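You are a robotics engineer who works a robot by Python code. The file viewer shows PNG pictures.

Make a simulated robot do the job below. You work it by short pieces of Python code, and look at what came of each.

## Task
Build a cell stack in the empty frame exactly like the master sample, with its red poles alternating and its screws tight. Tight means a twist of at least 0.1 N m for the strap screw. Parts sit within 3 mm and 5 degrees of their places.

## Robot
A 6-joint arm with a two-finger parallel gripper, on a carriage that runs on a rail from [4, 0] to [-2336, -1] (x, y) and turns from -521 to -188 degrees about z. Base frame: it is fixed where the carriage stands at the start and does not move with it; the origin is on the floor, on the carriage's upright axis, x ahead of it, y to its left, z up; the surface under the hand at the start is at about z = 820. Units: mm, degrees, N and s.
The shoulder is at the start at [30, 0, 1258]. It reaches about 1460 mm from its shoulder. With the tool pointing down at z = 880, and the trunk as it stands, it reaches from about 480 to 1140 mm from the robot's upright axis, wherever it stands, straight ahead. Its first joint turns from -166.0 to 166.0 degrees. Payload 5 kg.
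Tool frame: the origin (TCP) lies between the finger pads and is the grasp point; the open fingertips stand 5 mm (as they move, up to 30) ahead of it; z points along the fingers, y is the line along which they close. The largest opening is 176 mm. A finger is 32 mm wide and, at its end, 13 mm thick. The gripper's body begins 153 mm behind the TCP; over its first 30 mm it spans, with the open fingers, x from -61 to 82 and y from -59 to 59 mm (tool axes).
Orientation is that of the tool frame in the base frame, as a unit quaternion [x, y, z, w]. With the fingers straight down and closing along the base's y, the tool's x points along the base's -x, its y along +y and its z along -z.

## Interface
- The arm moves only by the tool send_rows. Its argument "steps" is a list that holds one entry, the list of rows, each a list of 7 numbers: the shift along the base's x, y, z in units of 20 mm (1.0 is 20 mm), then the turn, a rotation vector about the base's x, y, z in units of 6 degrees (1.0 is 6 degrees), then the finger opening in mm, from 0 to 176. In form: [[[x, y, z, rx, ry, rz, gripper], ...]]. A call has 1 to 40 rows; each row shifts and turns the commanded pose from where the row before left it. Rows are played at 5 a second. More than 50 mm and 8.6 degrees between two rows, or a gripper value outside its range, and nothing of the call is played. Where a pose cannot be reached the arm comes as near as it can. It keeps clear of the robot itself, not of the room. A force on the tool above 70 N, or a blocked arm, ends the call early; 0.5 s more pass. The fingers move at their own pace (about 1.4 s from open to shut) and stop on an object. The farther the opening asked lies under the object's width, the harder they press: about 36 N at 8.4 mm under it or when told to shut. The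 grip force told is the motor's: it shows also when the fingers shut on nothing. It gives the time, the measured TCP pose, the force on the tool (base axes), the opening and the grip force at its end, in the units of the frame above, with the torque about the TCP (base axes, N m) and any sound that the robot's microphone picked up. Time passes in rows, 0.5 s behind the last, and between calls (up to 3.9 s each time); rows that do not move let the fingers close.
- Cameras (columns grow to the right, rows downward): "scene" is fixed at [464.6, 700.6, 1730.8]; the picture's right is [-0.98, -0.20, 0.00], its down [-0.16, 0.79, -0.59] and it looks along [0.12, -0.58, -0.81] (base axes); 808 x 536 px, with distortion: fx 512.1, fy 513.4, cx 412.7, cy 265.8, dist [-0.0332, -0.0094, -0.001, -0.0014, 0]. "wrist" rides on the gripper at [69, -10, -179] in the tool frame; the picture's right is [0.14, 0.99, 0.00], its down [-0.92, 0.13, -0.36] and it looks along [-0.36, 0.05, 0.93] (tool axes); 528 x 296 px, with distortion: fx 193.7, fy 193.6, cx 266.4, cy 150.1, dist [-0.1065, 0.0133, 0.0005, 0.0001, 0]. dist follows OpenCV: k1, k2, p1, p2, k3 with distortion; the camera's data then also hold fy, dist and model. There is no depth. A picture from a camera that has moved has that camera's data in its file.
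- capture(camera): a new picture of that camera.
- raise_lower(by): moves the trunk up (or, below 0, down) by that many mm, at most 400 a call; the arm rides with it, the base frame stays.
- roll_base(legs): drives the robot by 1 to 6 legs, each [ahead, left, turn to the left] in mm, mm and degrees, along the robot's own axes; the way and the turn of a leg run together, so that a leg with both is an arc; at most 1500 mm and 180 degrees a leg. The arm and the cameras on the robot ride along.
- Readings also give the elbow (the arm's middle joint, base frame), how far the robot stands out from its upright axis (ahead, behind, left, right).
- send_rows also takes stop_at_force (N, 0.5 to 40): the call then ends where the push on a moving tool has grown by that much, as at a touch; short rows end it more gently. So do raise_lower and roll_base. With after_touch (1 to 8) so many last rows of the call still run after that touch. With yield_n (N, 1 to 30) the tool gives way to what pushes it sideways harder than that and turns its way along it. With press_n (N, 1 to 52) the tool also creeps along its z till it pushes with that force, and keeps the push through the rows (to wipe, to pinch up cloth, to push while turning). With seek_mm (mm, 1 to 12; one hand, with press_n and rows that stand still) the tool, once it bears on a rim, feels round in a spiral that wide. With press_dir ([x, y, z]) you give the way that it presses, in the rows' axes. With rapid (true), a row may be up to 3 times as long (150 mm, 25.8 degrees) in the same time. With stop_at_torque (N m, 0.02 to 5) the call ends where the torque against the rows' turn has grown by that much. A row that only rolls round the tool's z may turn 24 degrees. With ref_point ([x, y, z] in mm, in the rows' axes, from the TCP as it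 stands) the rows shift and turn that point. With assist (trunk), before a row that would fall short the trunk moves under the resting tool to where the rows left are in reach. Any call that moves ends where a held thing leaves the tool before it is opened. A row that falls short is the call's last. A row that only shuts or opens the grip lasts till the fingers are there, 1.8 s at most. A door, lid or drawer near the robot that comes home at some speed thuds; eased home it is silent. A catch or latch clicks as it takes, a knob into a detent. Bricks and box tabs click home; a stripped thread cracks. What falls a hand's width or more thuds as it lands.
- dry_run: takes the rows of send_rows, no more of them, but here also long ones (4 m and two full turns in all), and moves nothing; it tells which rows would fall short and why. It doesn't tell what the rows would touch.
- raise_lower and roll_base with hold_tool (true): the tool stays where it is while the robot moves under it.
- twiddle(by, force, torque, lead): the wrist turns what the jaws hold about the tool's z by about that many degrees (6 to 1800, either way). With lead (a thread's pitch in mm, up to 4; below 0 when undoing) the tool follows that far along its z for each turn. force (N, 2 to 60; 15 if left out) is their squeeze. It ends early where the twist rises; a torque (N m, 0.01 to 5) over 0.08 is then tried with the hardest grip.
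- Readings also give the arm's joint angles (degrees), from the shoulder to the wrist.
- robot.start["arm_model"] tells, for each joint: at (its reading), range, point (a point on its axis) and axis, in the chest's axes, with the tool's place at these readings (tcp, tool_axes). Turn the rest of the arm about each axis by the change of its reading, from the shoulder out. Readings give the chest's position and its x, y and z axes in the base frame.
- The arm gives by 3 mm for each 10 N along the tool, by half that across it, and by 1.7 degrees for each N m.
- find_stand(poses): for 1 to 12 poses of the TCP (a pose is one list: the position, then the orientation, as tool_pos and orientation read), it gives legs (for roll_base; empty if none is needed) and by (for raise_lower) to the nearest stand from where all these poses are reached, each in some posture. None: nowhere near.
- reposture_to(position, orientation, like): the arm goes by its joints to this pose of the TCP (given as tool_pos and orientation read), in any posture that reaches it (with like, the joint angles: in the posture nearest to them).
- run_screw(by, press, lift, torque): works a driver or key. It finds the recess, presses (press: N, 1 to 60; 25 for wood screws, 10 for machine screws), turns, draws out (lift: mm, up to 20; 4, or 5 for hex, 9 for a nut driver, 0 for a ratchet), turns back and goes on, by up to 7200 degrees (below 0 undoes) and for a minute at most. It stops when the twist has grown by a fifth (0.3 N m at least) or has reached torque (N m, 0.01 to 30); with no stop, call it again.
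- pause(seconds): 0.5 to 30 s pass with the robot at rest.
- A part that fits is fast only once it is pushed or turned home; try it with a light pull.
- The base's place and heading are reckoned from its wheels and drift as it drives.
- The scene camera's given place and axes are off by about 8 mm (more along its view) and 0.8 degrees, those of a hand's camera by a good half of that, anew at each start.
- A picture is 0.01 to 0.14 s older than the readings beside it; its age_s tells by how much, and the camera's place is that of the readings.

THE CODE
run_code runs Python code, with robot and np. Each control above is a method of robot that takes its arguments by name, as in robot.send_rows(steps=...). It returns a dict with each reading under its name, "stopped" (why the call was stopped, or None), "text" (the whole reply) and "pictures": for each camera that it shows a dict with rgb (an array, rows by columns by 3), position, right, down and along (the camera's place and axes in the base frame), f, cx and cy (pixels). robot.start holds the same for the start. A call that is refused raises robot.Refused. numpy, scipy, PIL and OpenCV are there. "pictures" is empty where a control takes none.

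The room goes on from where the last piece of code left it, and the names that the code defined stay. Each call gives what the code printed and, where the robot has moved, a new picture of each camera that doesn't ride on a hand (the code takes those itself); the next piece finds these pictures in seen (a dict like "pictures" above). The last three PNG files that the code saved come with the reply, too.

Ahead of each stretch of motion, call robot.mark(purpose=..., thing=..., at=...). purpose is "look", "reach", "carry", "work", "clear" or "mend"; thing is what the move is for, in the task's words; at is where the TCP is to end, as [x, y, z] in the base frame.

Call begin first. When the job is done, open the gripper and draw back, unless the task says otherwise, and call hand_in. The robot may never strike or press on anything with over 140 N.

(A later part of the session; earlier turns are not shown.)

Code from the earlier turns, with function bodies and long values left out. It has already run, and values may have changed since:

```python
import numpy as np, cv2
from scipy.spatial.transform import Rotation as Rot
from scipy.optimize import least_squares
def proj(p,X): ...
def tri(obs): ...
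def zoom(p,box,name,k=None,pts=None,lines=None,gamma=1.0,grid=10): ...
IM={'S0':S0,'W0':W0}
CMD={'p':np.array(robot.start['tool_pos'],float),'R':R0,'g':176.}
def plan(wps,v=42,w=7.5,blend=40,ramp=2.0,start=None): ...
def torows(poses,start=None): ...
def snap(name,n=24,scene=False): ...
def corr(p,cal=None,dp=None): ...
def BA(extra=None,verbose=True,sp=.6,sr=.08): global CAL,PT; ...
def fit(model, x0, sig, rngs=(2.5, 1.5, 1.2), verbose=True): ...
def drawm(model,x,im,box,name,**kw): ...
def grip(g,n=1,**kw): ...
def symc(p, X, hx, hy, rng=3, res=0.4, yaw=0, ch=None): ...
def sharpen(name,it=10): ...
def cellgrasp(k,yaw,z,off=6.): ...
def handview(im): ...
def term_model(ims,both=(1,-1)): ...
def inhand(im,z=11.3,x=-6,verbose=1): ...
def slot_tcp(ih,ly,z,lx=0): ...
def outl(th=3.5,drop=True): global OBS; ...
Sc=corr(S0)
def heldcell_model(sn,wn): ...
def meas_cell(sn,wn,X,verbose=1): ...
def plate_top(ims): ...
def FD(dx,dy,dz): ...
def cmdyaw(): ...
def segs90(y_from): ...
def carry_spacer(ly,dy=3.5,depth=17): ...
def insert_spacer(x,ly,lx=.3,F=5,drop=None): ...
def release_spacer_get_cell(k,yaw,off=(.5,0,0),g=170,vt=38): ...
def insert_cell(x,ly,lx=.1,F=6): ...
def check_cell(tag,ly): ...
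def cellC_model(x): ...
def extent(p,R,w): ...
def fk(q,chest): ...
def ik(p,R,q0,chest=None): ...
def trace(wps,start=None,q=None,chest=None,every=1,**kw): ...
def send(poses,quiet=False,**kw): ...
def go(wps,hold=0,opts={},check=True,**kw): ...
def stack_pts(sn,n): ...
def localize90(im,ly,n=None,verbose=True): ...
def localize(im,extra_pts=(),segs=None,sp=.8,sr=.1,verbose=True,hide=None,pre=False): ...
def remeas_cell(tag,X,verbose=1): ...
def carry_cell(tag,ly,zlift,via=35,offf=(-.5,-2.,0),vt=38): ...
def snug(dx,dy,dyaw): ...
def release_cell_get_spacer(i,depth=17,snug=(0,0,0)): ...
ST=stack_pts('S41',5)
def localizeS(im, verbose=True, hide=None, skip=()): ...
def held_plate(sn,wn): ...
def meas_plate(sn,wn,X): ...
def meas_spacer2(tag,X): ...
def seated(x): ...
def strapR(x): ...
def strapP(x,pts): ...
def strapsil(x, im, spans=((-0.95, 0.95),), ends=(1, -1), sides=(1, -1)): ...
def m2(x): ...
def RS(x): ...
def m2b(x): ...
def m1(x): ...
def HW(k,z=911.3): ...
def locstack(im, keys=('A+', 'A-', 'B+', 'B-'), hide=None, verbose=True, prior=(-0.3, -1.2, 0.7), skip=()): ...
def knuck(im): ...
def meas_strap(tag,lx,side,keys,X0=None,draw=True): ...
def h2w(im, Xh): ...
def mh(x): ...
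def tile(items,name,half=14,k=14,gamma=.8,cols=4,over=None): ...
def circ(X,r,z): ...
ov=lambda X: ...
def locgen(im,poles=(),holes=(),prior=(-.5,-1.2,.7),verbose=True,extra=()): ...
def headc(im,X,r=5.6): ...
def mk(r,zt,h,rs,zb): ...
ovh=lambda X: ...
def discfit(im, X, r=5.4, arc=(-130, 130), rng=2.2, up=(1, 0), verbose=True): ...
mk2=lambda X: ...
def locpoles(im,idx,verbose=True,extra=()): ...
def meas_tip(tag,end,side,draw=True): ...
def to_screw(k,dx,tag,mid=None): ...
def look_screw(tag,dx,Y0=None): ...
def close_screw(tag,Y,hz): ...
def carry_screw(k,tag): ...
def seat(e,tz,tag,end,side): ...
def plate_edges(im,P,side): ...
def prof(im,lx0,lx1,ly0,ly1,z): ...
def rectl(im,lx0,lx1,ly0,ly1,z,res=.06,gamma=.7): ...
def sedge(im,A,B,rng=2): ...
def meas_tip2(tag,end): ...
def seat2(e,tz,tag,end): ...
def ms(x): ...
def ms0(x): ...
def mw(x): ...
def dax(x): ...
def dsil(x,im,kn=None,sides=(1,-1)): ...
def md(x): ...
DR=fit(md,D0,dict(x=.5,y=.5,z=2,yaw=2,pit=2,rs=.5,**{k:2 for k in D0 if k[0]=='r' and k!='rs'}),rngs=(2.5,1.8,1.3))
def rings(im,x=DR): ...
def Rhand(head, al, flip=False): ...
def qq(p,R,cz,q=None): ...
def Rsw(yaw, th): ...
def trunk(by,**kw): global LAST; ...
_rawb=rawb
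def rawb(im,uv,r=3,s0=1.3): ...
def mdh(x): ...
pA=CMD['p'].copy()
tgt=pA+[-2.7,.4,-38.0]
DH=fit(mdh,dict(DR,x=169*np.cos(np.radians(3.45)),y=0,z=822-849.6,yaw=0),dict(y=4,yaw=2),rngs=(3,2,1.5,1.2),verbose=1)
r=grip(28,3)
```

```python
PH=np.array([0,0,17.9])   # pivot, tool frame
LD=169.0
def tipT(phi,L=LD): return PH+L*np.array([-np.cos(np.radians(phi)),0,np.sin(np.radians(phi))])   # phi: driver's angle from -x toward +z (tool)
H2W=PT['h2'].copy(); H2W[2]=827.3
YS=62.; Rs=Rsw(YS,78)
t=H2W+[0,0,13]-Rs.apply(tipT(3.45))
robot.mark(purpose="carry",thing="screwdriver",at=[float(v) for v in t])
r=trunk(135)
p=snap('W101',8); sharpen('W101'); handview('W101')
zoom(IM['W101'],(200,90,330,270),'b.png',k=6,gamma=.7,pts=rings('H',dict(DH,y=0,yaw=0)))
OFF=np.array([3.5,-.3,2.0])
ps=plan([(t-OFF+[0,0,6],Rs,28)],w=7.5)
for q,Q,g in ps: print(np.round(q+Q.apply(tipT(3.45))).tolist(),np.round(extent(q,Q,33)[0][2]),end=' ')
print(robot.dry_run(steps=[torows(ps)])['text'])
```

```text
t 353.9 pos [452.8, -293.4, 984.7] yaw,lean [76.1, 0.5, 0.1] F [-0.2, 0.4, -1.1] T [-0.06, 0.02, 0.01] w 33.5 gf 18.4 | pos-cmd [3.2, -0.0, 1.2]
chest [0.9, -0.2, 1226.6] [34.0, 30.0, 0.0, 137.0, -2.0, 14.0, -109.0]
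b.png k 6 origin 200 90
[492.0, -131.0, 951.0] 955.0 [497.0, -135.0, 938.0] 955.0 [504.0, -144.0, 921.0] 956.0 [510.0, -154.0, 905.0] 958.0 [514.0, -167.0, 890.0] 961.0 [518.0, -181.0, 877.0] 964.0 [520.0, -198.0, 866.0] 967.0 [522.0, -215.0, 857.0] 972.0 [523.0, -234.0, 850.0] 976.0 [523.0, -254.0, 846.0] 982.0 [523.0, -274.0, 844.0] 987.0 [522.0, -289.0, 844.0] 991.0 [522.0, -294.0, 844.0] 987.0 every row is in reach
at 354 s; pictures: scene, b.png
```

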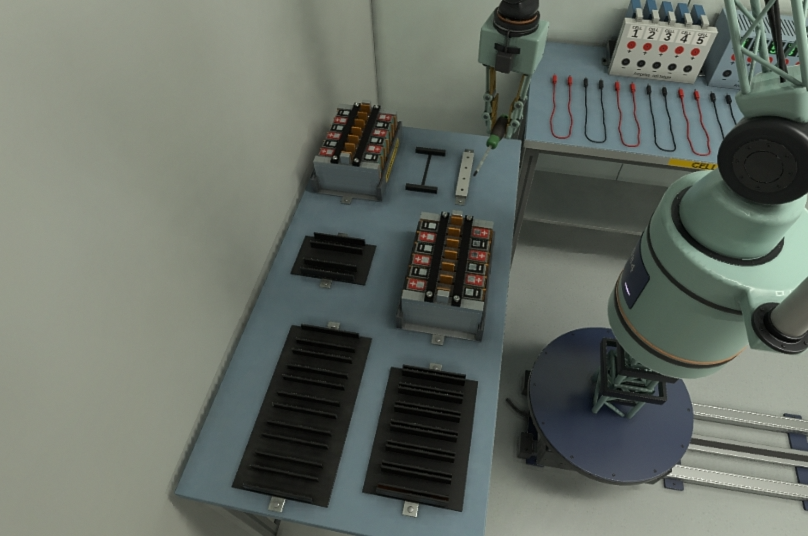

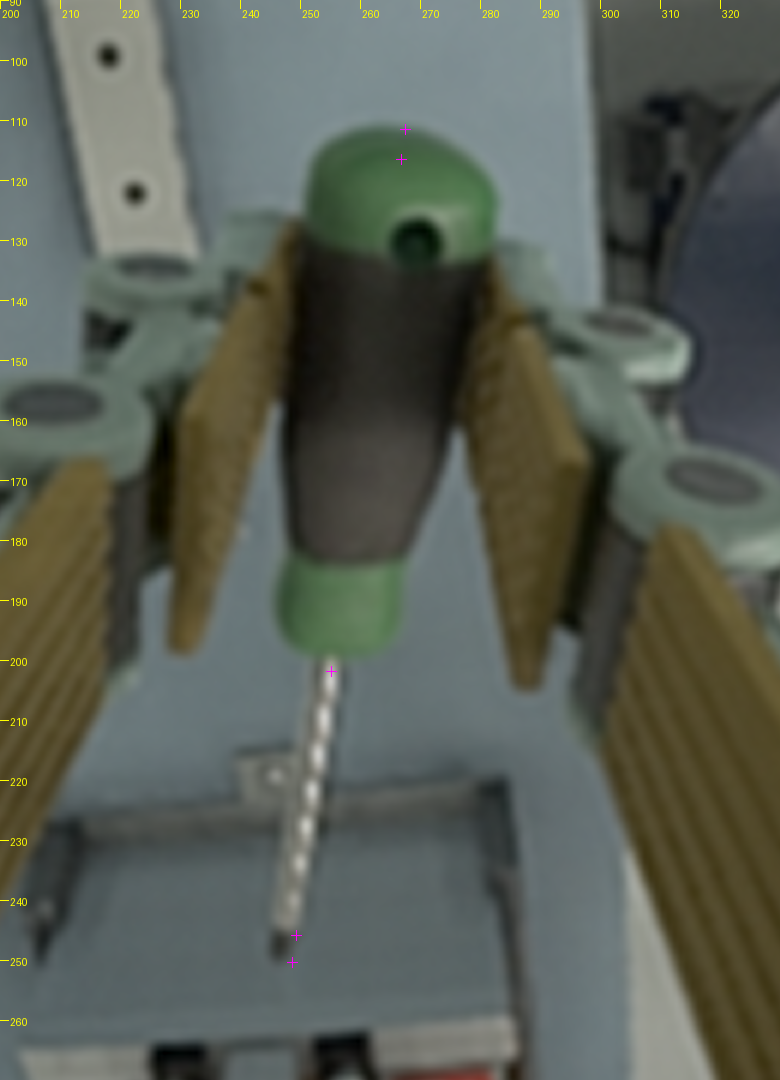

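```python
TT=tipT(3.45)+[0,-2.9,0]
t=H2W+[0,0,10]-Rs.apply(TT)
r=go([(t-OFF+[0,0,9],Rs,28,0),(t-OFF,Rs,28,0,5)],w=7.5,hold=2)
print(np.round(r['joint angles']))
p=snap('W102',16); sharpen('W102'); snap('S102',16,scene=True); IM['W102']['dp']=np.array([-.8,-1.2,.8,0,0,0])
pc=corr(IM['W102']); tipw=np.array(r['tool_pos'])+Rot.from_quat(r['orientation']).apply(TT); print(tipw)
zoom(IM['W102'],(0,0,528,296),'a.png',k=3,gamma=.7,grid=50,pts=proj(pc,[PT['h1'],PT['h2'],PT['h3'],tipw]))
zoom(IM['S102'],(440,110,500,200),'b.png',k=12,gamma=.7,pts=proj(Sc,[PT['h1'],PT['h2'],PT['h3'],tipw]))
```

```text
t 357.5 pos [518.1, -301.0, 1007.6] yaw,lean [62.05, 26.49, 49.33] F ('mean', [-0.57, -0.48, -0.93]) T [0.02, 0.01, 0.0] w 33.1 gf 16.8 | pos-cmd [2.2, -1.2, 1.5]
[  1.  57.   0. 120. -62.  79.  -3.]
[ 524.4 -295.   836.8]
a.png k 3 origin 0 0
b.png k 12 origin 440 110
at 358 s; pictures: scene, a.png, b.png
```

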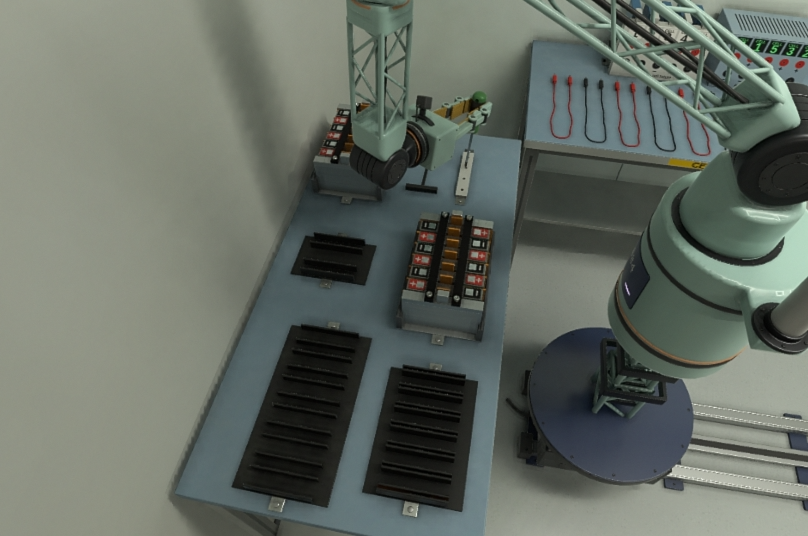

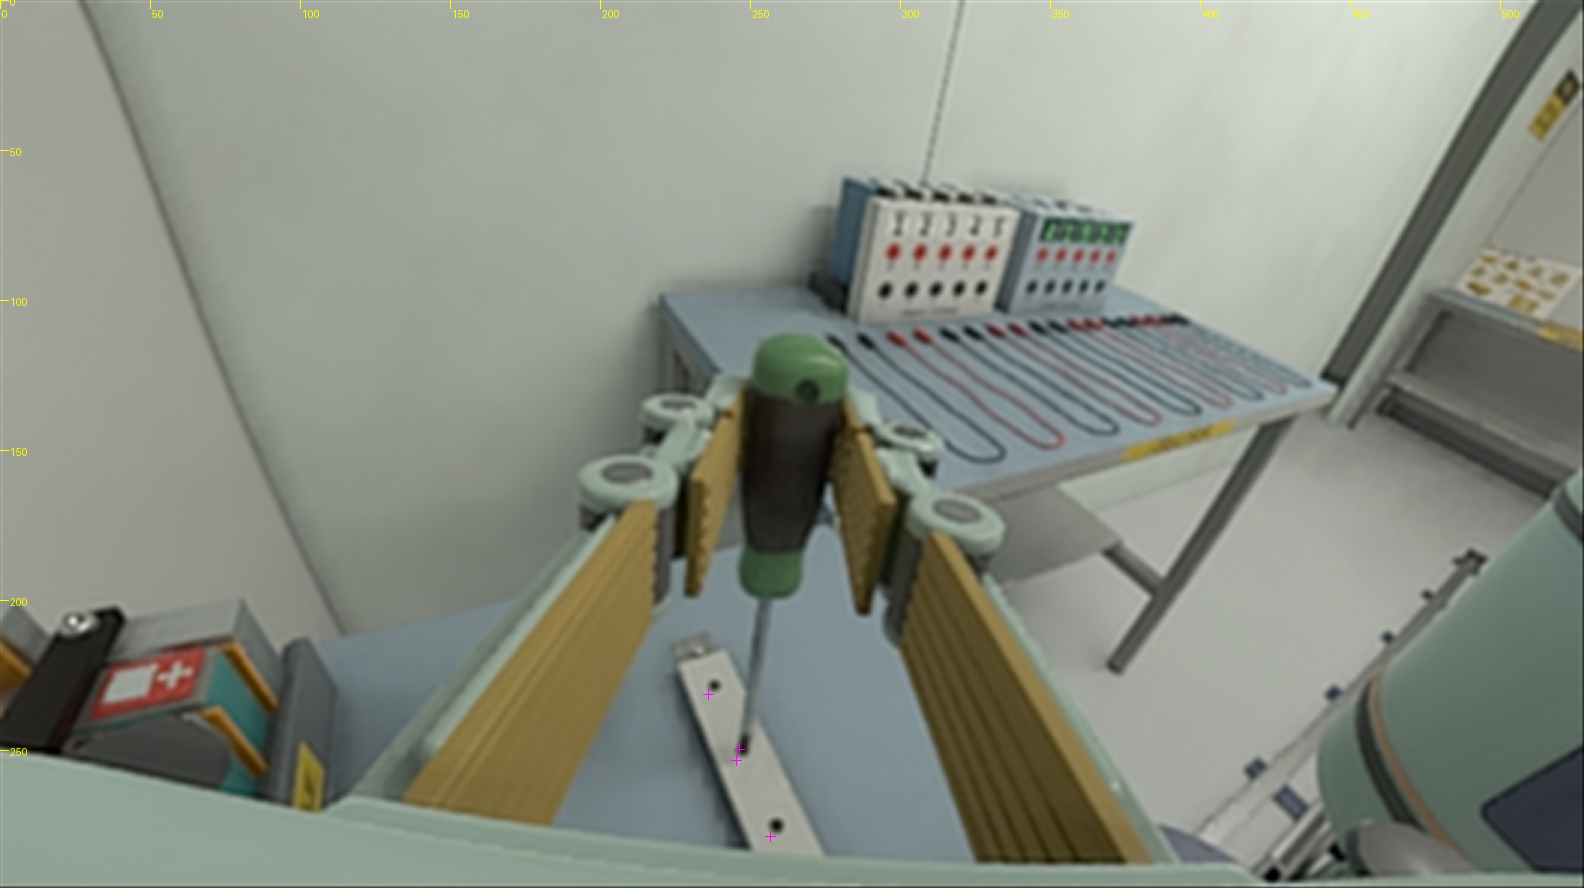

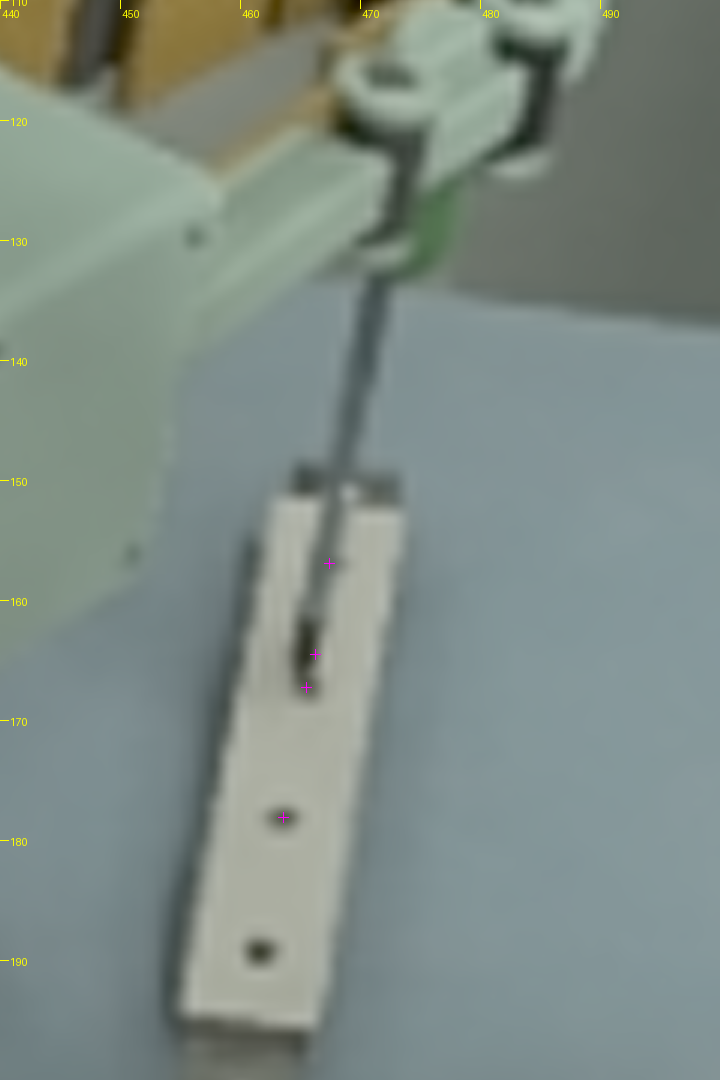

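```python
def lochold(im,guess,extra=()):
    p=IM[im]; ex=[(k,PT[k],rawb(im,np.array(uv,float),3,1.3),.15) for k,uv in guess.items()]+list(extra)
    pri=np.array([2.5]*3+[.4]*3); d0=np.array([-.8,-1.2,.8,0,0,0])
    f=lambda d:np.concatenate([(proj(corr(p,None,d),X)[0]-uv)/s for k,X,uv,s in ex]+[(d-d0)/pri])
    p['dp']=least_squares(f,d0,loss='soft_l1').x
    print(im,'dp',np.round(p['dp'],2).tolist(),[(k,np.round(uv,1).tolist(),np.round(proj(corr(p),X)[0]-uv,1).tolist()) for k,X,uv,_ in ex])
lochold('W102',dict(h1=(238,228.3),h3=(258.8,275)))
Y,c=symc(IM['W102'],PT['p1'],10.5,11,6,ch='min'); print(Y-PT['p1'],c)
lochold('W102',dict(h1=(238,228.3),h3=(258.8,275)),extra=[('p1',PT['p1'],proj(corr(IM['W102']),Y)[0],.4)] if c>.8 else [])
def t2h(v): return np.array(v)*[-1,1,-1]
print('by hand frame',h2w('W102',t2h(TT)),'TCP',h2w('W102',[0,0,0]))
zoom(IM['W102'],(225,215,275,285),'a.png',k=15,gamma=.8,pts=proj(corr(IM['W102']),[PT['h1'],PT['h2'],PT['h3']]))
zoom(IM['S102'],(455,150,477,175),'b.png',k=36,gamma=.9,pts=proj(Sc,[PT['h1'],PT['h2'],h2w('W102',t2h(TT))[0]]))
```

```text
W102 dp [-2.24, 0.86, -1.06, -0.39, -0.17, 0.09] [('h1', [238.0, 228.4], [-0.0, -0.0]), ('h3', [258.7, 275.1], [-0.0, 0.0])]
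[ 0.8 -1.7  0. ] 0.9639050068426966
W102 dp [-2.66, 2.41, -1.11, -0.14, -0.17, -0.03] [('h1', [238.0, 228.4], [0.0, -0.0]), ('h3', [258.7, 275.1], [-0.0, 0.0]), ('p1', [43.4, 227.7], [0.0, 0.1])]
by hand frame [[ 528.3 -291.4  835.1]] TCP [[ 521.6 -298.1 1005.9]]
a.png k 15 origin 225 215
b.png k 36 origin 455 150
at 358 s; pictures: a.png, b.png
```

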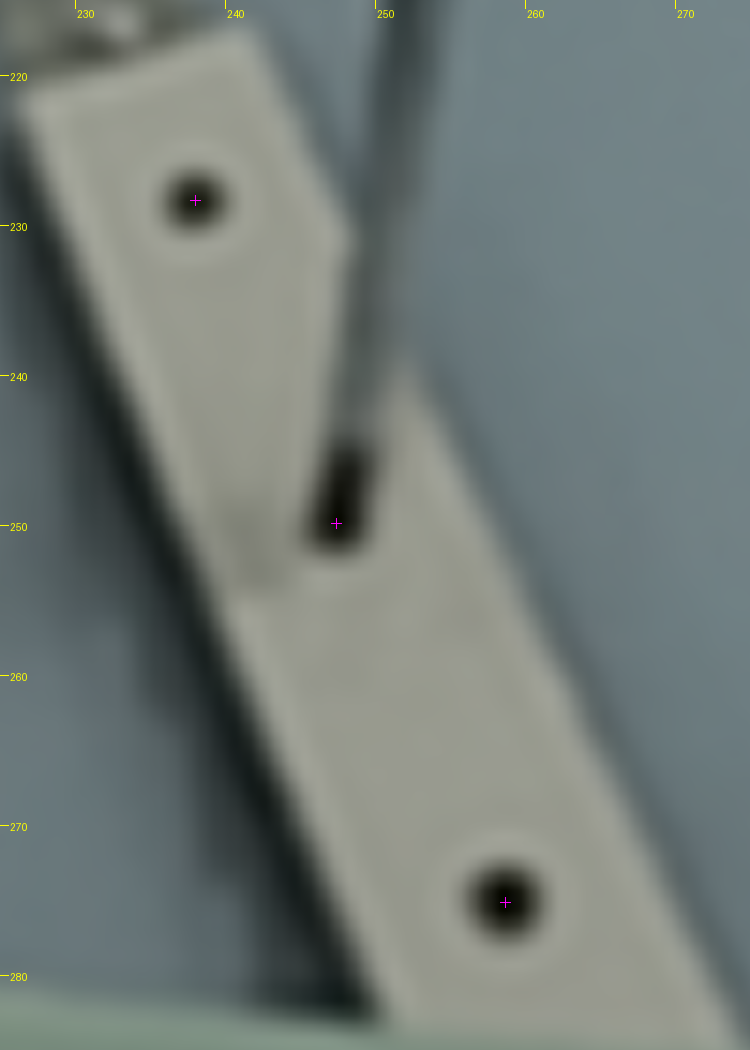

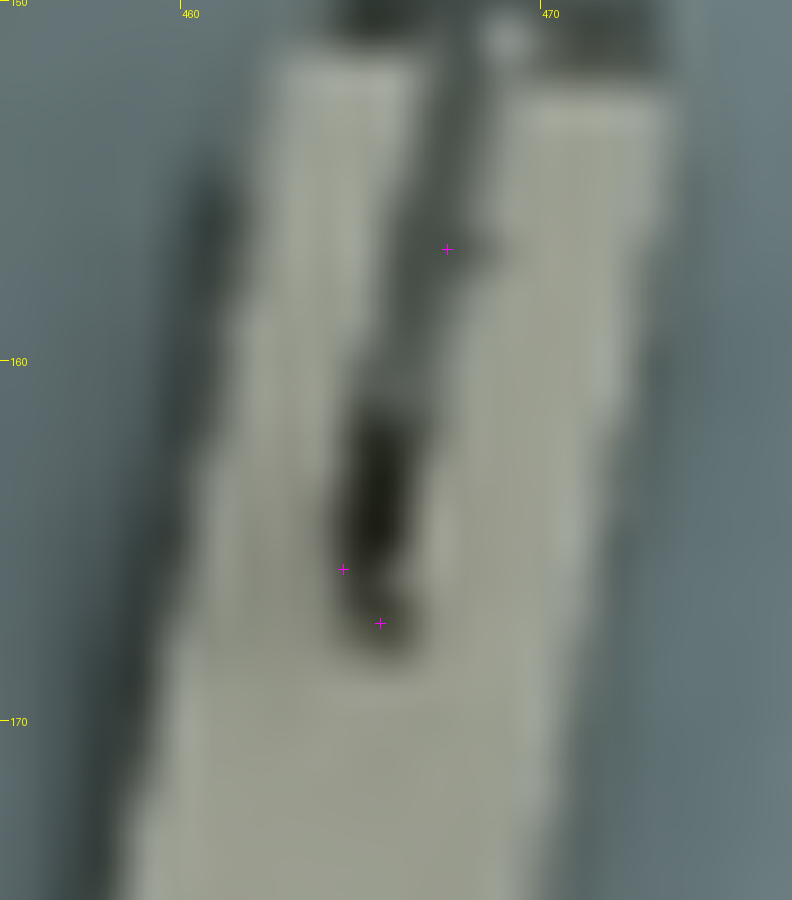

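```python
X,res=tri([(corr(IM['W102']),np.array([247.2,249.9])),(Sc,np.array([465.15,165.8]))]); print(X,res)
Xh=h2w('W102',t2h(TT+[0,1.0,0]))[0]; print(Xh,proj(corr(IM['W102']),Xh),proj(Sc,Xh))
Xe=(X+Xh)/2
dW=Rs.apply(TT-PH); dW/=np.linalg.norm(dW); print(dW)
robot.mark(purpose="work",thing="screwdriver",at=[float(v) for v in CMD['p']+(H2W-Xe)+6*dW])
pA=CMD['p'].copy(); mouth=pA+(H2W-Xe)
r=go([(mouth-4*dW,None,28,0,2)],ramp=1,hold=2,opts=dict(stop_at_force=3))
p=snap('W103',12); sharpen('W103'); snap('S103',16,scene=True)
u=lambda k: proj(corr(IM['W103'],None,IM['W102']['dp']),PT[k])[0]
Y,c=symc(dict(IM['W103'],dp=IM['W102']['dp']),PT['p1'],10.5,11,5,ch='min')
lochold('W103',dict(h1=u('h1'),h3=u('h3')),extra=[('p1',PT['p1'],proj(corr(IM['W103'],None,IM['W102']['dp']),Y)[0],.4)])
Xh=h2w('W103',t2h(TT+[0,1.0,0]))[0]; print('tip',Xh,'rel',Xh-H2W)
zoom(IM['W103'],(225,215,275,285),'a.png',k=15,gamma=.8,pts=proj(corr(IM['W103']),[PT['h2'],Xh]))
zoom(IM['S103'],(455,150,477,175),'b.png',k=36,gamma=.9,pts=proj(Sc,[PT['h2'],Xh]))
```

```text
[ 527.2 -291.8  834.7] [array([ 0.2, -0.3]), array([-0.2,  0.1])]
[ 527.4 -291.   835.1] [[247.5 250. ]] [[464.9 166. ]]
[ 0.1  0.1 -1. ]
t 358.9 pos [517.6, -303.2, 1005.7] yaw,lean [62.05, 26.49, 49.33] F ('mean', [-0.1, -0.37, -0.92]) T [0.01, -0.02, -0.02] w 33.1 gf 17.0 | pos-cmd [3.9, 0.4, 3.2]
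W103 dp [-2.54, 1.87, -0.77, -0.17, -0.16, 0.0] [('h1', [238.3, 229.4], [-0.0, -0.1]), ('h3', [259.3, 277.0], [0.0, 0.1]), ('p1', [39.8, 229.2], [0.1, 0.0])]
tip [ 526.5 -294.4  832.5] rel [1.  0.3 5.2]
a.png k 15 origin 225 215
b.png k 36 origin 455 150
at 359 s; pictures: scene, a.png, b.png
```

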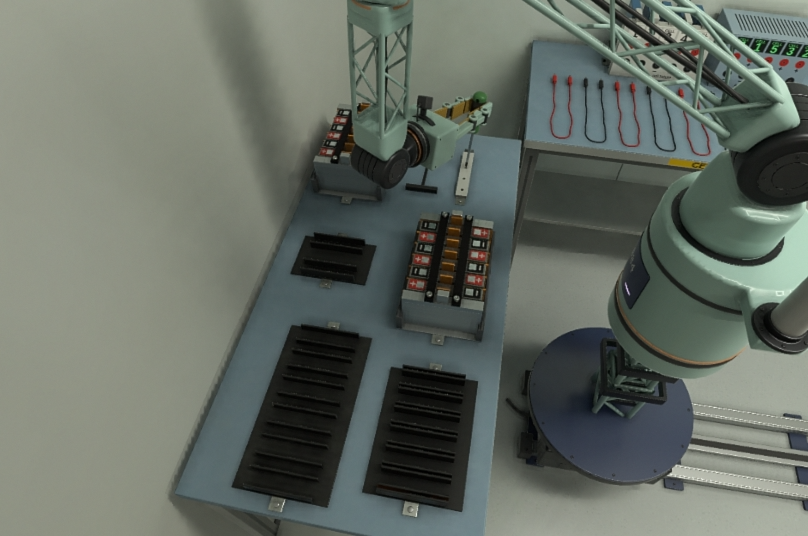

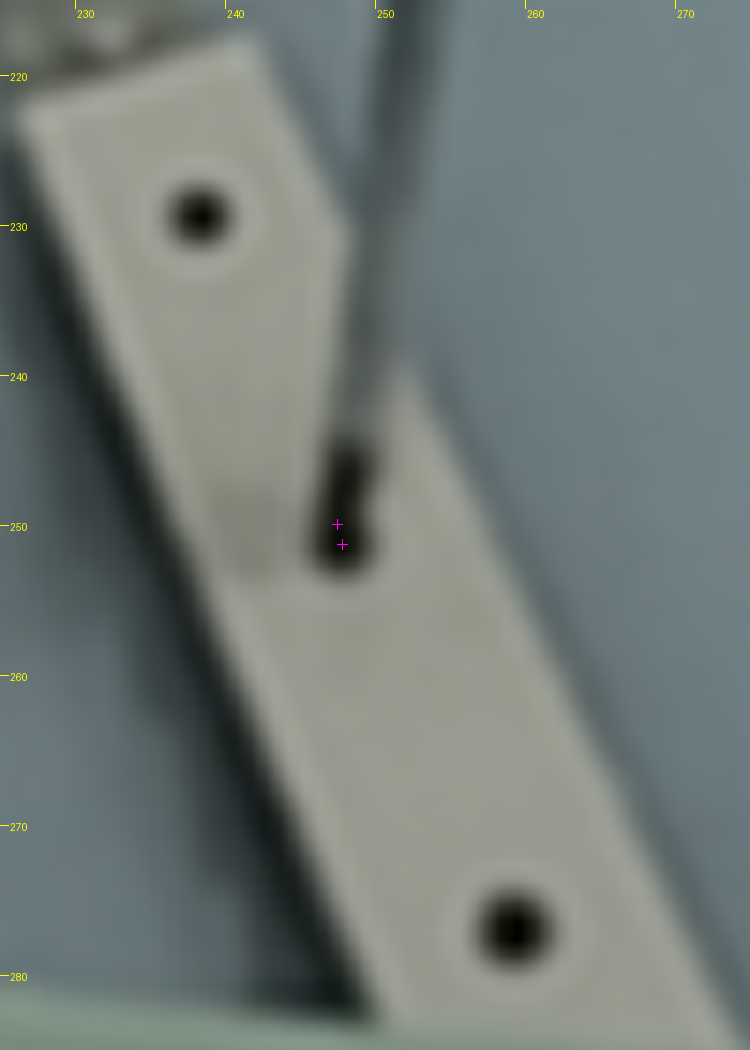

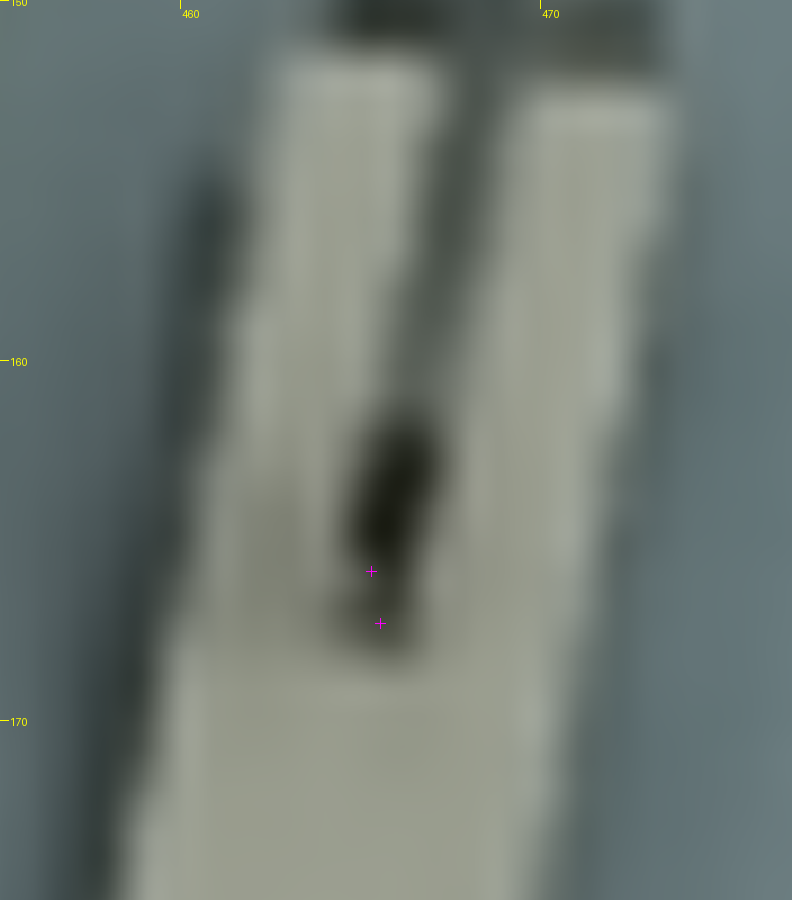

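```python
pA=CMD['p'].copy()
r=go([(pA+[-1.0,-.5,-4.5],None,28,1),(pA+[-.7,.1,-12.2],None,28)],v=2,ramp=1,hold=2,opts=dict(stop_at_force=4))
def look_hold(tag,prev):
    im='W'+tag; snap(im,12); sharpen(im); snap('S'+tag,16,scene=True); d=IM[prev]['dp']
    u=lambda k: proj(corr(IM[im],None,d),PT[k])[0]
    ex=[]
    for k in('p1','p2','p3'):
        uv=u(k)
        if 14<uv[0]<513 and 12<uv[1]<245:
            Y,c=symc(dict(IM[im],dp=d),PT[k],10.5,11,5,ch='min')
            if c>.88: ex.append((k,PT[k],proj(corr(IM[im],None,d),Y)[0],.4))
    lochold(im,{k:u(k) for k in('h1','h3','h4') if 5<u(k)[1]<280 and np.hypot(*(rawb(im,u(k))-u(k)))<3.5},extra=ex)
look_hold('104','W103')
Xh=h2w('W104',t2h(TT+[0,1.0,0]))[0]; print('tip rel',Xh-H2W,'pivot rel',h2w('W104',t2h(PH))[0]-H2W)
zoom(IM['W104'],(225,215,275,285),'a.png',k=15,gamma=.8,pts=proj(corr(IM['W104']),[PT['h2'],Xh]))
zoom(IM['S104'],(455,150,477,175),'b.png',k=36,gamma=.9,pts=proj(Sc,[PT['h2'],Xh]))
```

```text
t 361.4 pos [516.3, -303.7, 994.2] yaw,lean [62.05, 26.49, 49.33] F ('mean', [-0.46, 0.23, 4.06]) T [-0.02, -0.08, -0.01] w 33.1 gf 17.7 | pos-cmd [3.3, -0.2, 3.9]
  > stopped in row 10: the force on the tool changed by as much as was asked; the commanded pose now lies on the row's line, as far along as the tool got
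W104 dp [-2.58, 1.94, -0.62, -0.12, -0.18, -0.06] [('h1', [238.3, 225.2], [-0.0, -0.0]), ('h3', [259.9, 273.6], [0.0, 0.0]), ('p1', [33.0, 222.8], [0.0, 0.1])]
tip rel [ 0.4  0.2 -6.7] pivot rel [-13.9 -22.6 160.2]
a.png k 15 origin 225 215
b.png k 36 origin 455 150
at 361 s; pictures: scene, a.png, b.png
```

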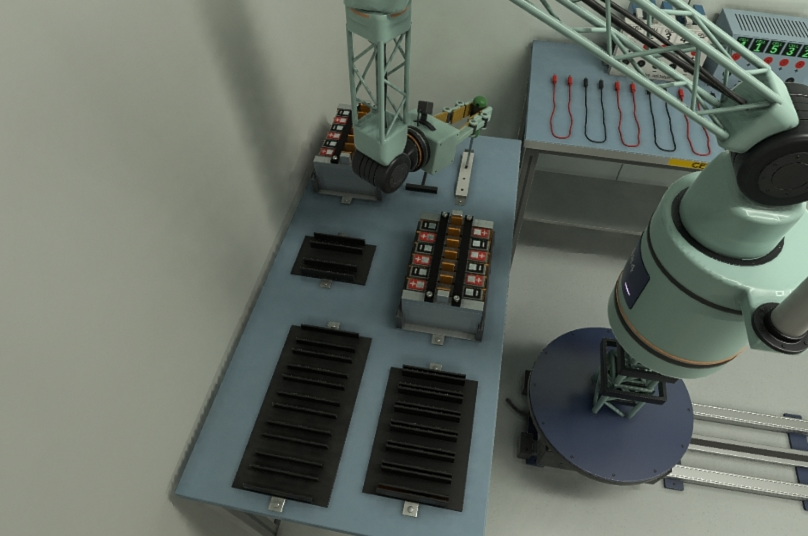

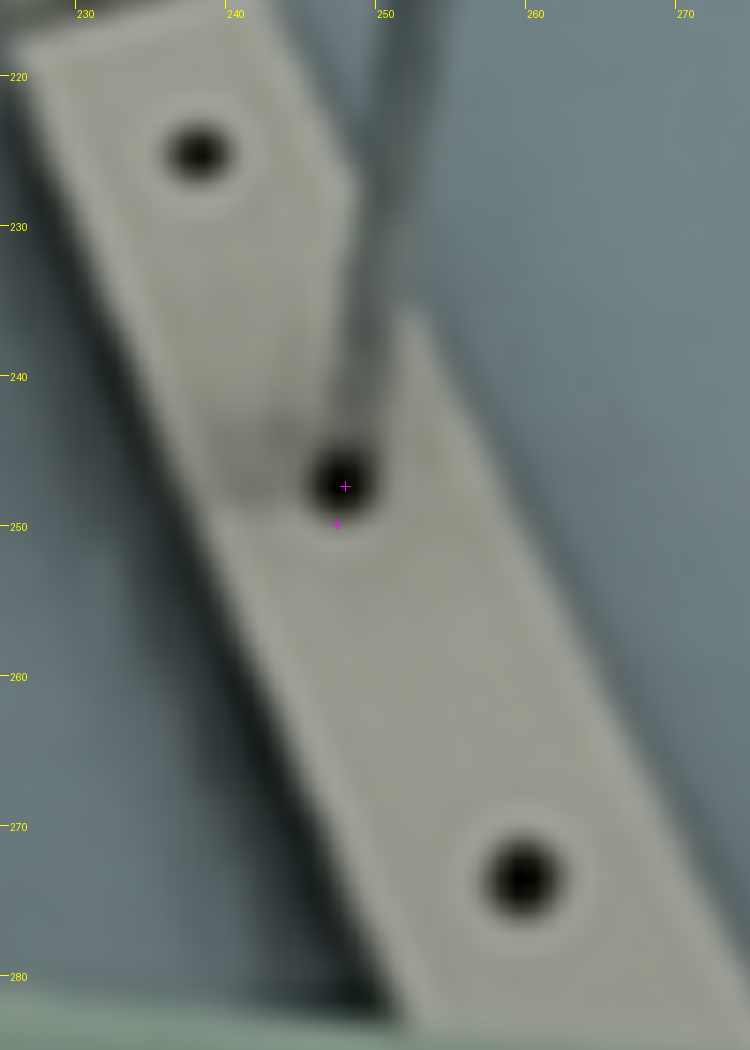

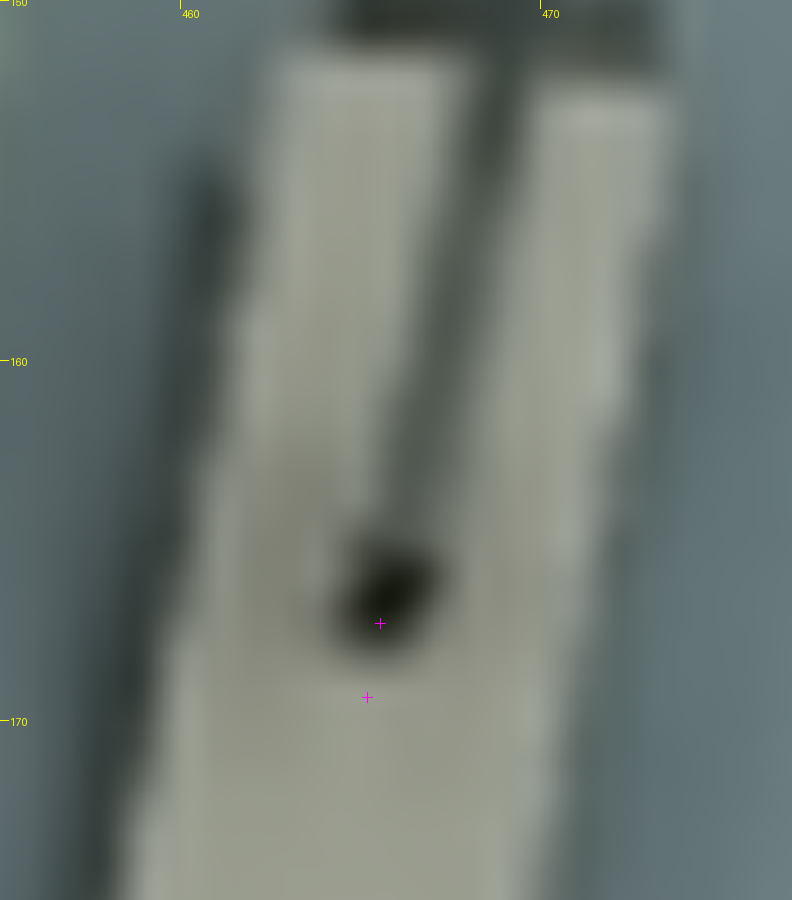

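```python
def swing(th0,th1,dP,g=28,yaw0=YS,yaw1=YS,w=5.5,arc=None,**kw):
    P0=CMD['p']+CMD['R'].apply(PH); L=abs(th1-th0)/w; rp=min(1.5,L); N=max(2,int(np.ceil(L+rp))); T=L+rp; ps=[]
    for k in range(1,N+1):
        t=k*T/N; f=(t*t/(2*rp) if t<rp else (L-(T-t)**2/(2*rp) if t>T-rp else t-rp/2))/L
        R=Rsw(yaw0+(yaw1-yaw0)*f,th0+(th1-th0)*f); P=P0+np.array(dP)*f+(arc(f) if arc else 0); ps.append((P-R.apply(PH),R,g))
    d=robot.dry_run(steps=[torows(ps)])['text']; assert 'every row is in reach' in d,d
    return send(ps+[ps[-1]]*2,**kw)
yh=Rot.from_euler('z',YS,degrees=True).apply([0,1,0]); xh=Rot.from_euler('z',YS,degrees=True).apply([1,0,0])
Pn=np.array([-13.9,-22.6,160.2]); Pt=-8*xh+1.9*yh+[0,0,162.6]
print(Pt-Pn)
r=swing(78,52,Pt-Pn+[.8,1.1,-.3],arc=lambda f:np.array([0,0,2.0*f*(1-f)]),stop_at_force=14)
def look_sw(tag,prev):
    look_hold(tag,prev); im='W'+tag
    P=h2w(im,t2h(PH))[0]-H2W; print('pivot rel: along',round(P@xh,1),'across',round(P@yh,1),'up',round(P[2],1))
    zoom(IM[im],(170,80,360,290),'a.png',k=5,gamma=.8,pts=proj(corr(IM[im]),[PT['h2'],P+H2W]))
    zoom(IM['S'+tag],(420,60,510,190),'b.png',k=8,gamma=.9,pts=proj(Sc,[PT['h2'],P+H2W]))
    return P
P=look_sw('105','W104')
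```

```text
[ 8.5 16.4  2.4]
t 363.3 pos [524.7, -288.7, 1002.8] yaw,lean [61.43, 21.42, 39.71] F ('mean', [0.85, -1.17, -0.3]) T [-0.26, -0.17, 0.07] w 32.9 gf 15.7 | pos-cmd [4.0, 0.2, 3.1]
W105 dp [-1.73, 0.96, 2.04, -0.24, -0.01, 0.16] [('h1', [245.8, 176.8], [-0.0, -0.0]), ('h3', [263.1, 217.5], [-0.0, 0.0]), ('h4', [273.0, 240.5], [0.0, 0.0]), ('p1', [82.4, 198.5], [-0.1, -0.2]), ('p2', [82.7, 220.7], [-0.0, 0.2]), ('p3', [83.7, 245.2], [0.2, -0.1])]
pivot rel: along -7.7 across 1.3 up 162.7
a.png k 5 origin 170 80
b.png k 8 origin 420 60
at 363 s; pictures: scene, a.png, b.png
```

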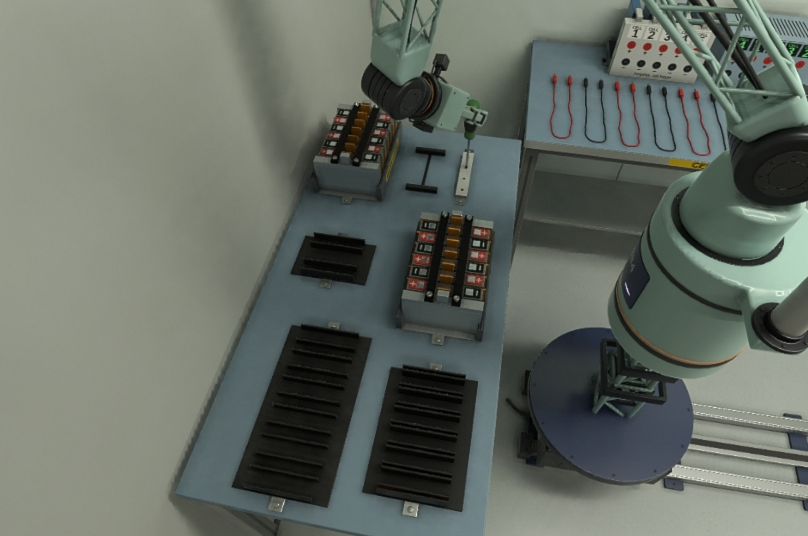

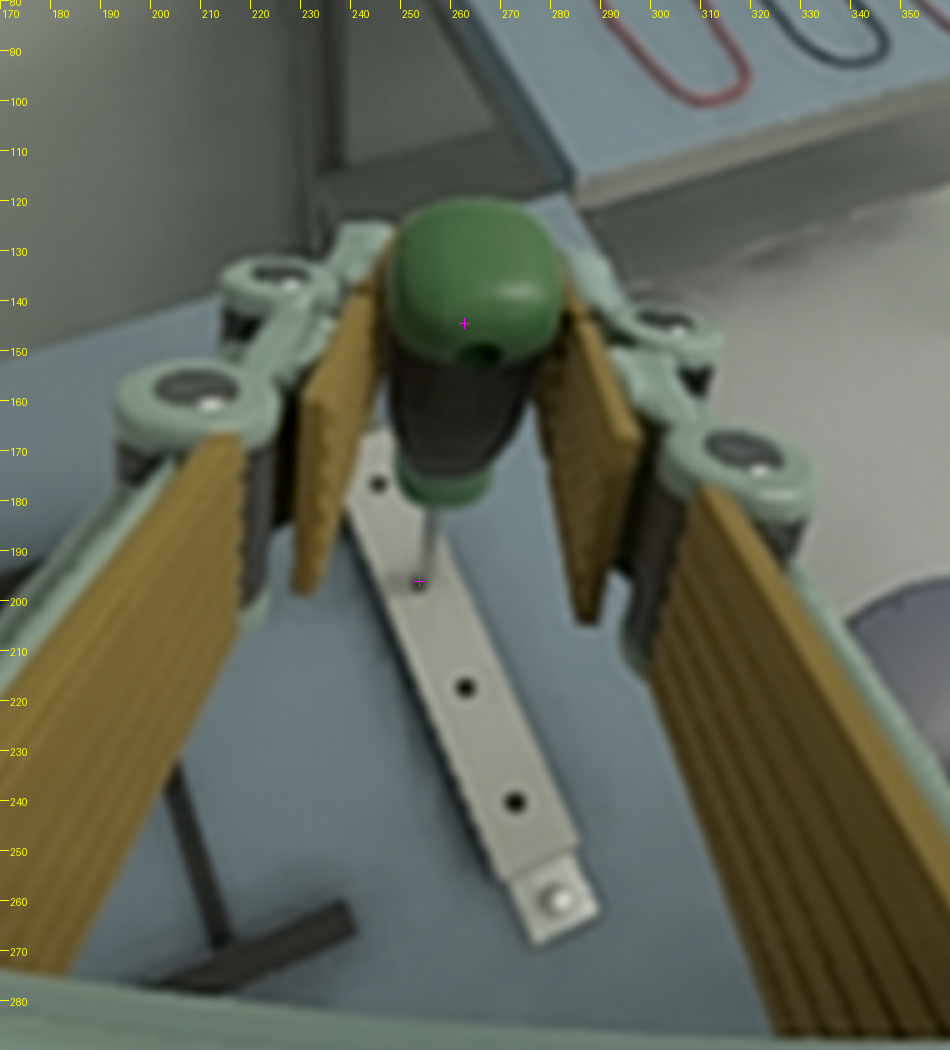

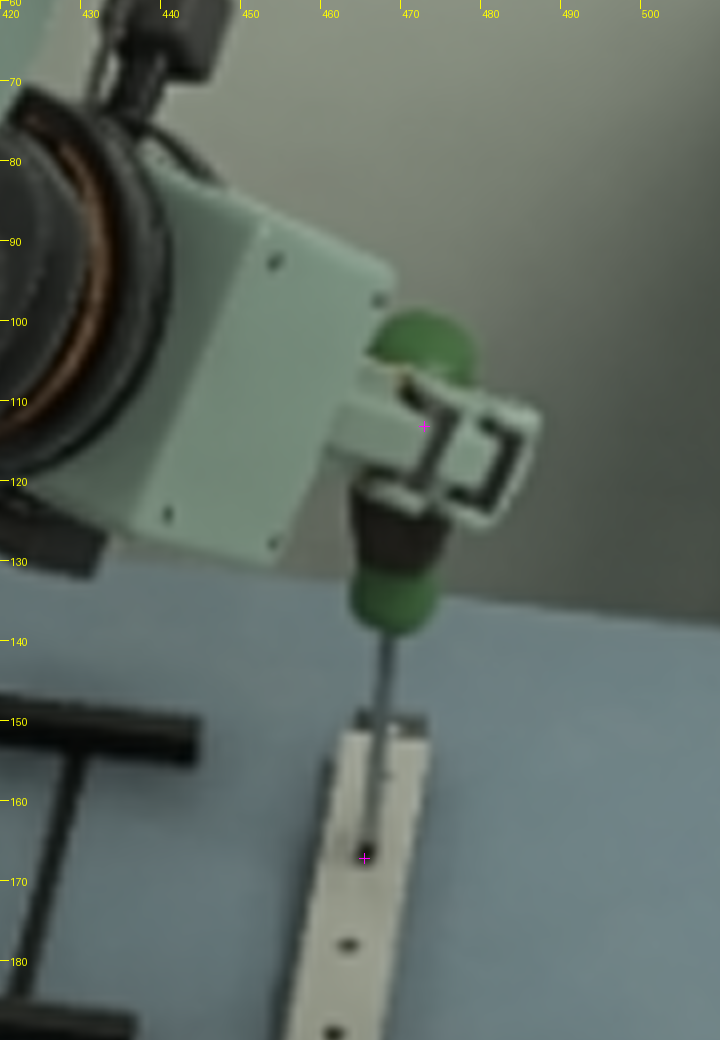

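```python
r=swing(52,8,7.7*xh+.4*yh+[1.2,1.6,0],stop_at_force=14,w=6.5)
print(np.round(r['joint angles']))
P=look_sw('106','W105')
```

```text
t 365.8 pos [524.3, -291.1, 1010.1] yaw,lean [62.06, 4.05, 6.57] F ('mean', [-0.29, 0.07, -0.9]) T [-0.06, 0.04, -0.02] w 32.3 gf 13.9 | pos-cmd [4.6, -0.5, 3.7]
[ 26.  30.   0. 129. -20.  23. -69.]
W106 dp [-3.71, 3.7, 3.97, -0.25, -0.18, 1.31] [('h1', [253.0, 106.4], [0.1, -3.4]), ('h4', [277.4, 160.6], [-0.4, 0.4]), ('p1', [113.2, 152.6], [0.1, -0.0]), ('p2', [122.5, 169.8], [0.6, 0.3])]
pivot rel: along 5.4 across 1.0 up 163.1
a.png k 5 origin 170 80
b.png k 8 origin 420 60
at 366 s; pictures: scene, a.png, b.png
```

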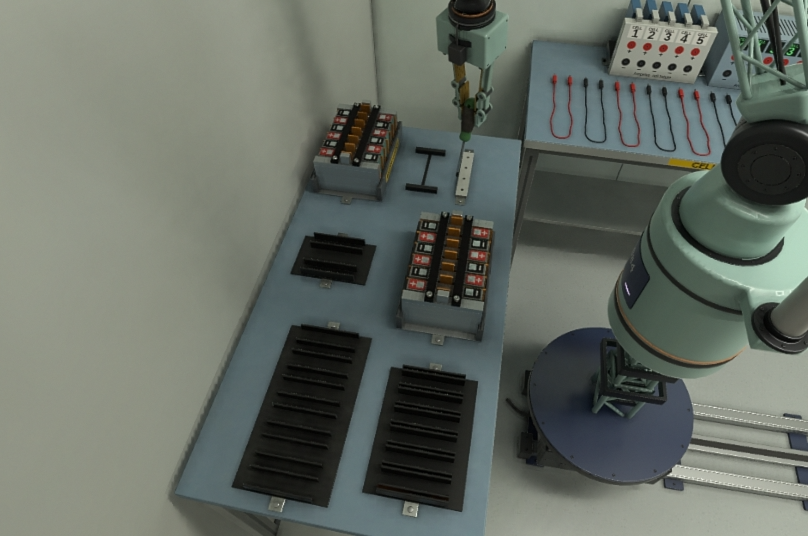

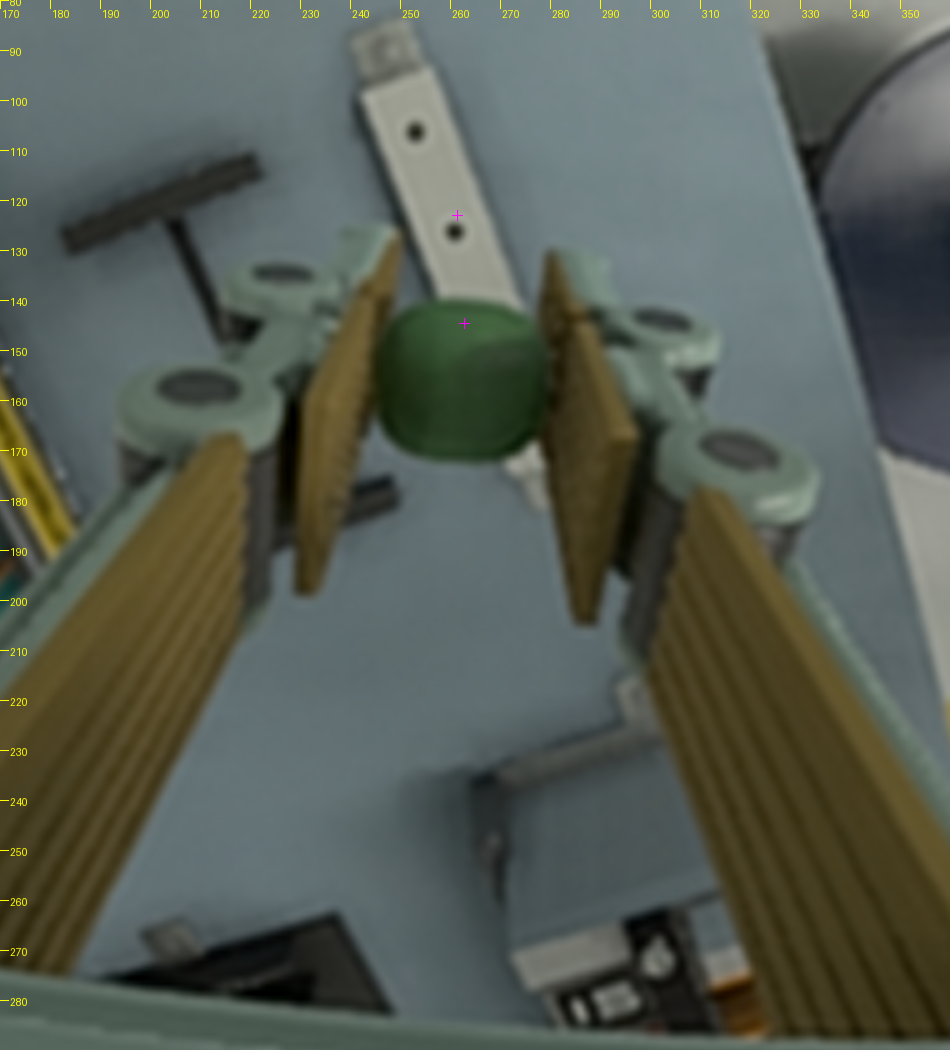

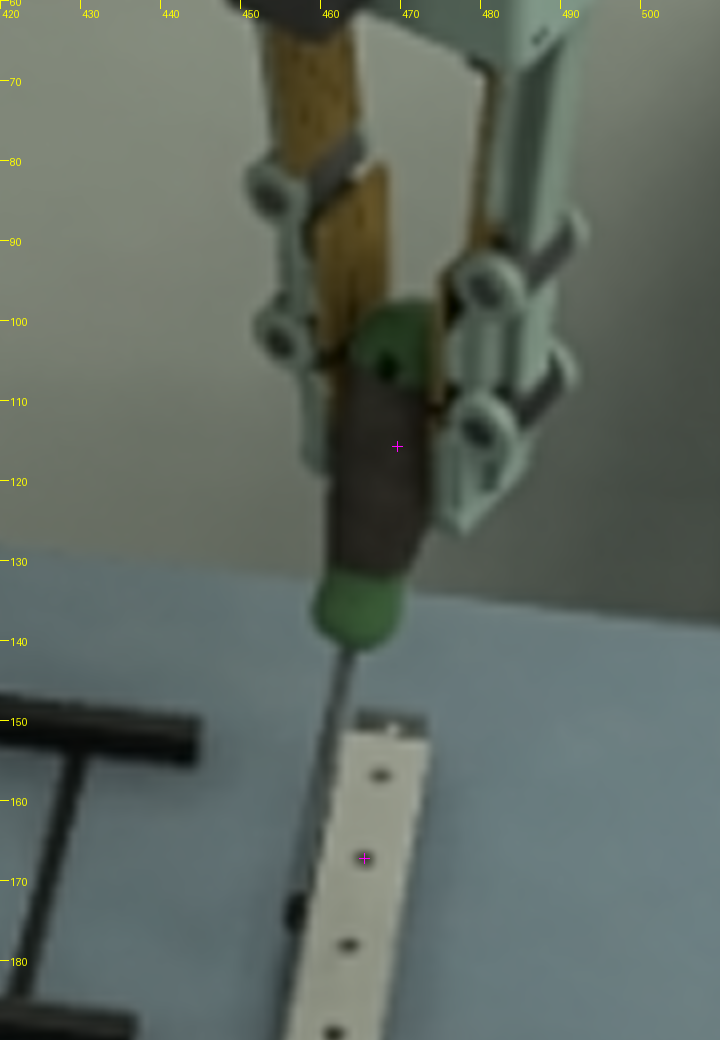

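```python
IM['W106']['dp']=np.array([-1,-1,1,0,0,0.]); ex=[]
for k in('p1','p2','p3','q1','q2'):
    uv=proj(corr(IM['W106']),PT[k])[0]; Y,c=symc(IM['W106'],PT[k],10.5,11,5,ch='min'); print(k,np.round(uv),round(c,2))
    if c>.88: ex.append((k,PT[k],proj(corr(IM['W106']),Y)[0],.3))
ex.append(('st',ST[0][1],proj(corr(IM['W106']),symc(IM['W106'],ST[0][1],10.5,11,5,ch='min')[0])[0],1.0))
lochold('W106',dict(h1=(253,106.4),h2=(261,126)),extra=ex[:-1])
P=h2w('W106',t2h(PH))[0]-H2W; print('pivot rel: along',round(P@xh,1),'across',round(P@yh,1),'up',round(P[2],1))
zoom(IM['S106'],(445,90,495,185),'b.png',k=12,gamma=.6)
zoom(IM['W106'],(235,125,295,185),'a.png',k=16,gamma=.55)
```

```text
p1 [112. 153.] 0.97
p2 [122. 170.] 0.93
p3 [131. 187.] 0.87
q1 [ 69. 173.] 0.97
q2 [ 79. 189.] 0.95
W106 dp [-2.83, -0.45, 0.86, 0.04, 0.05, -0.03] [('h1', [253.0, 106.4], [0.0, -0.1]), ('h2', [260.9, 126.3], [-0.0, 0.1]), ('p1', [113.2, 152.6], [-0.0, -0.1]), ('p2', [122.5, 169.8], [-0.1, 0.3]), ('q1', [70.0, 172.6], [0.1, -0.0]), ('q2', [79.2, 188.5], [0.1, -0.0])]
pivot rel: along -0.4 across 1.7 up 164.9
b.png k 12 origin 445 90
a.png k 16 origin 235 125
at 366 s; pictures: b.png, a.png
```

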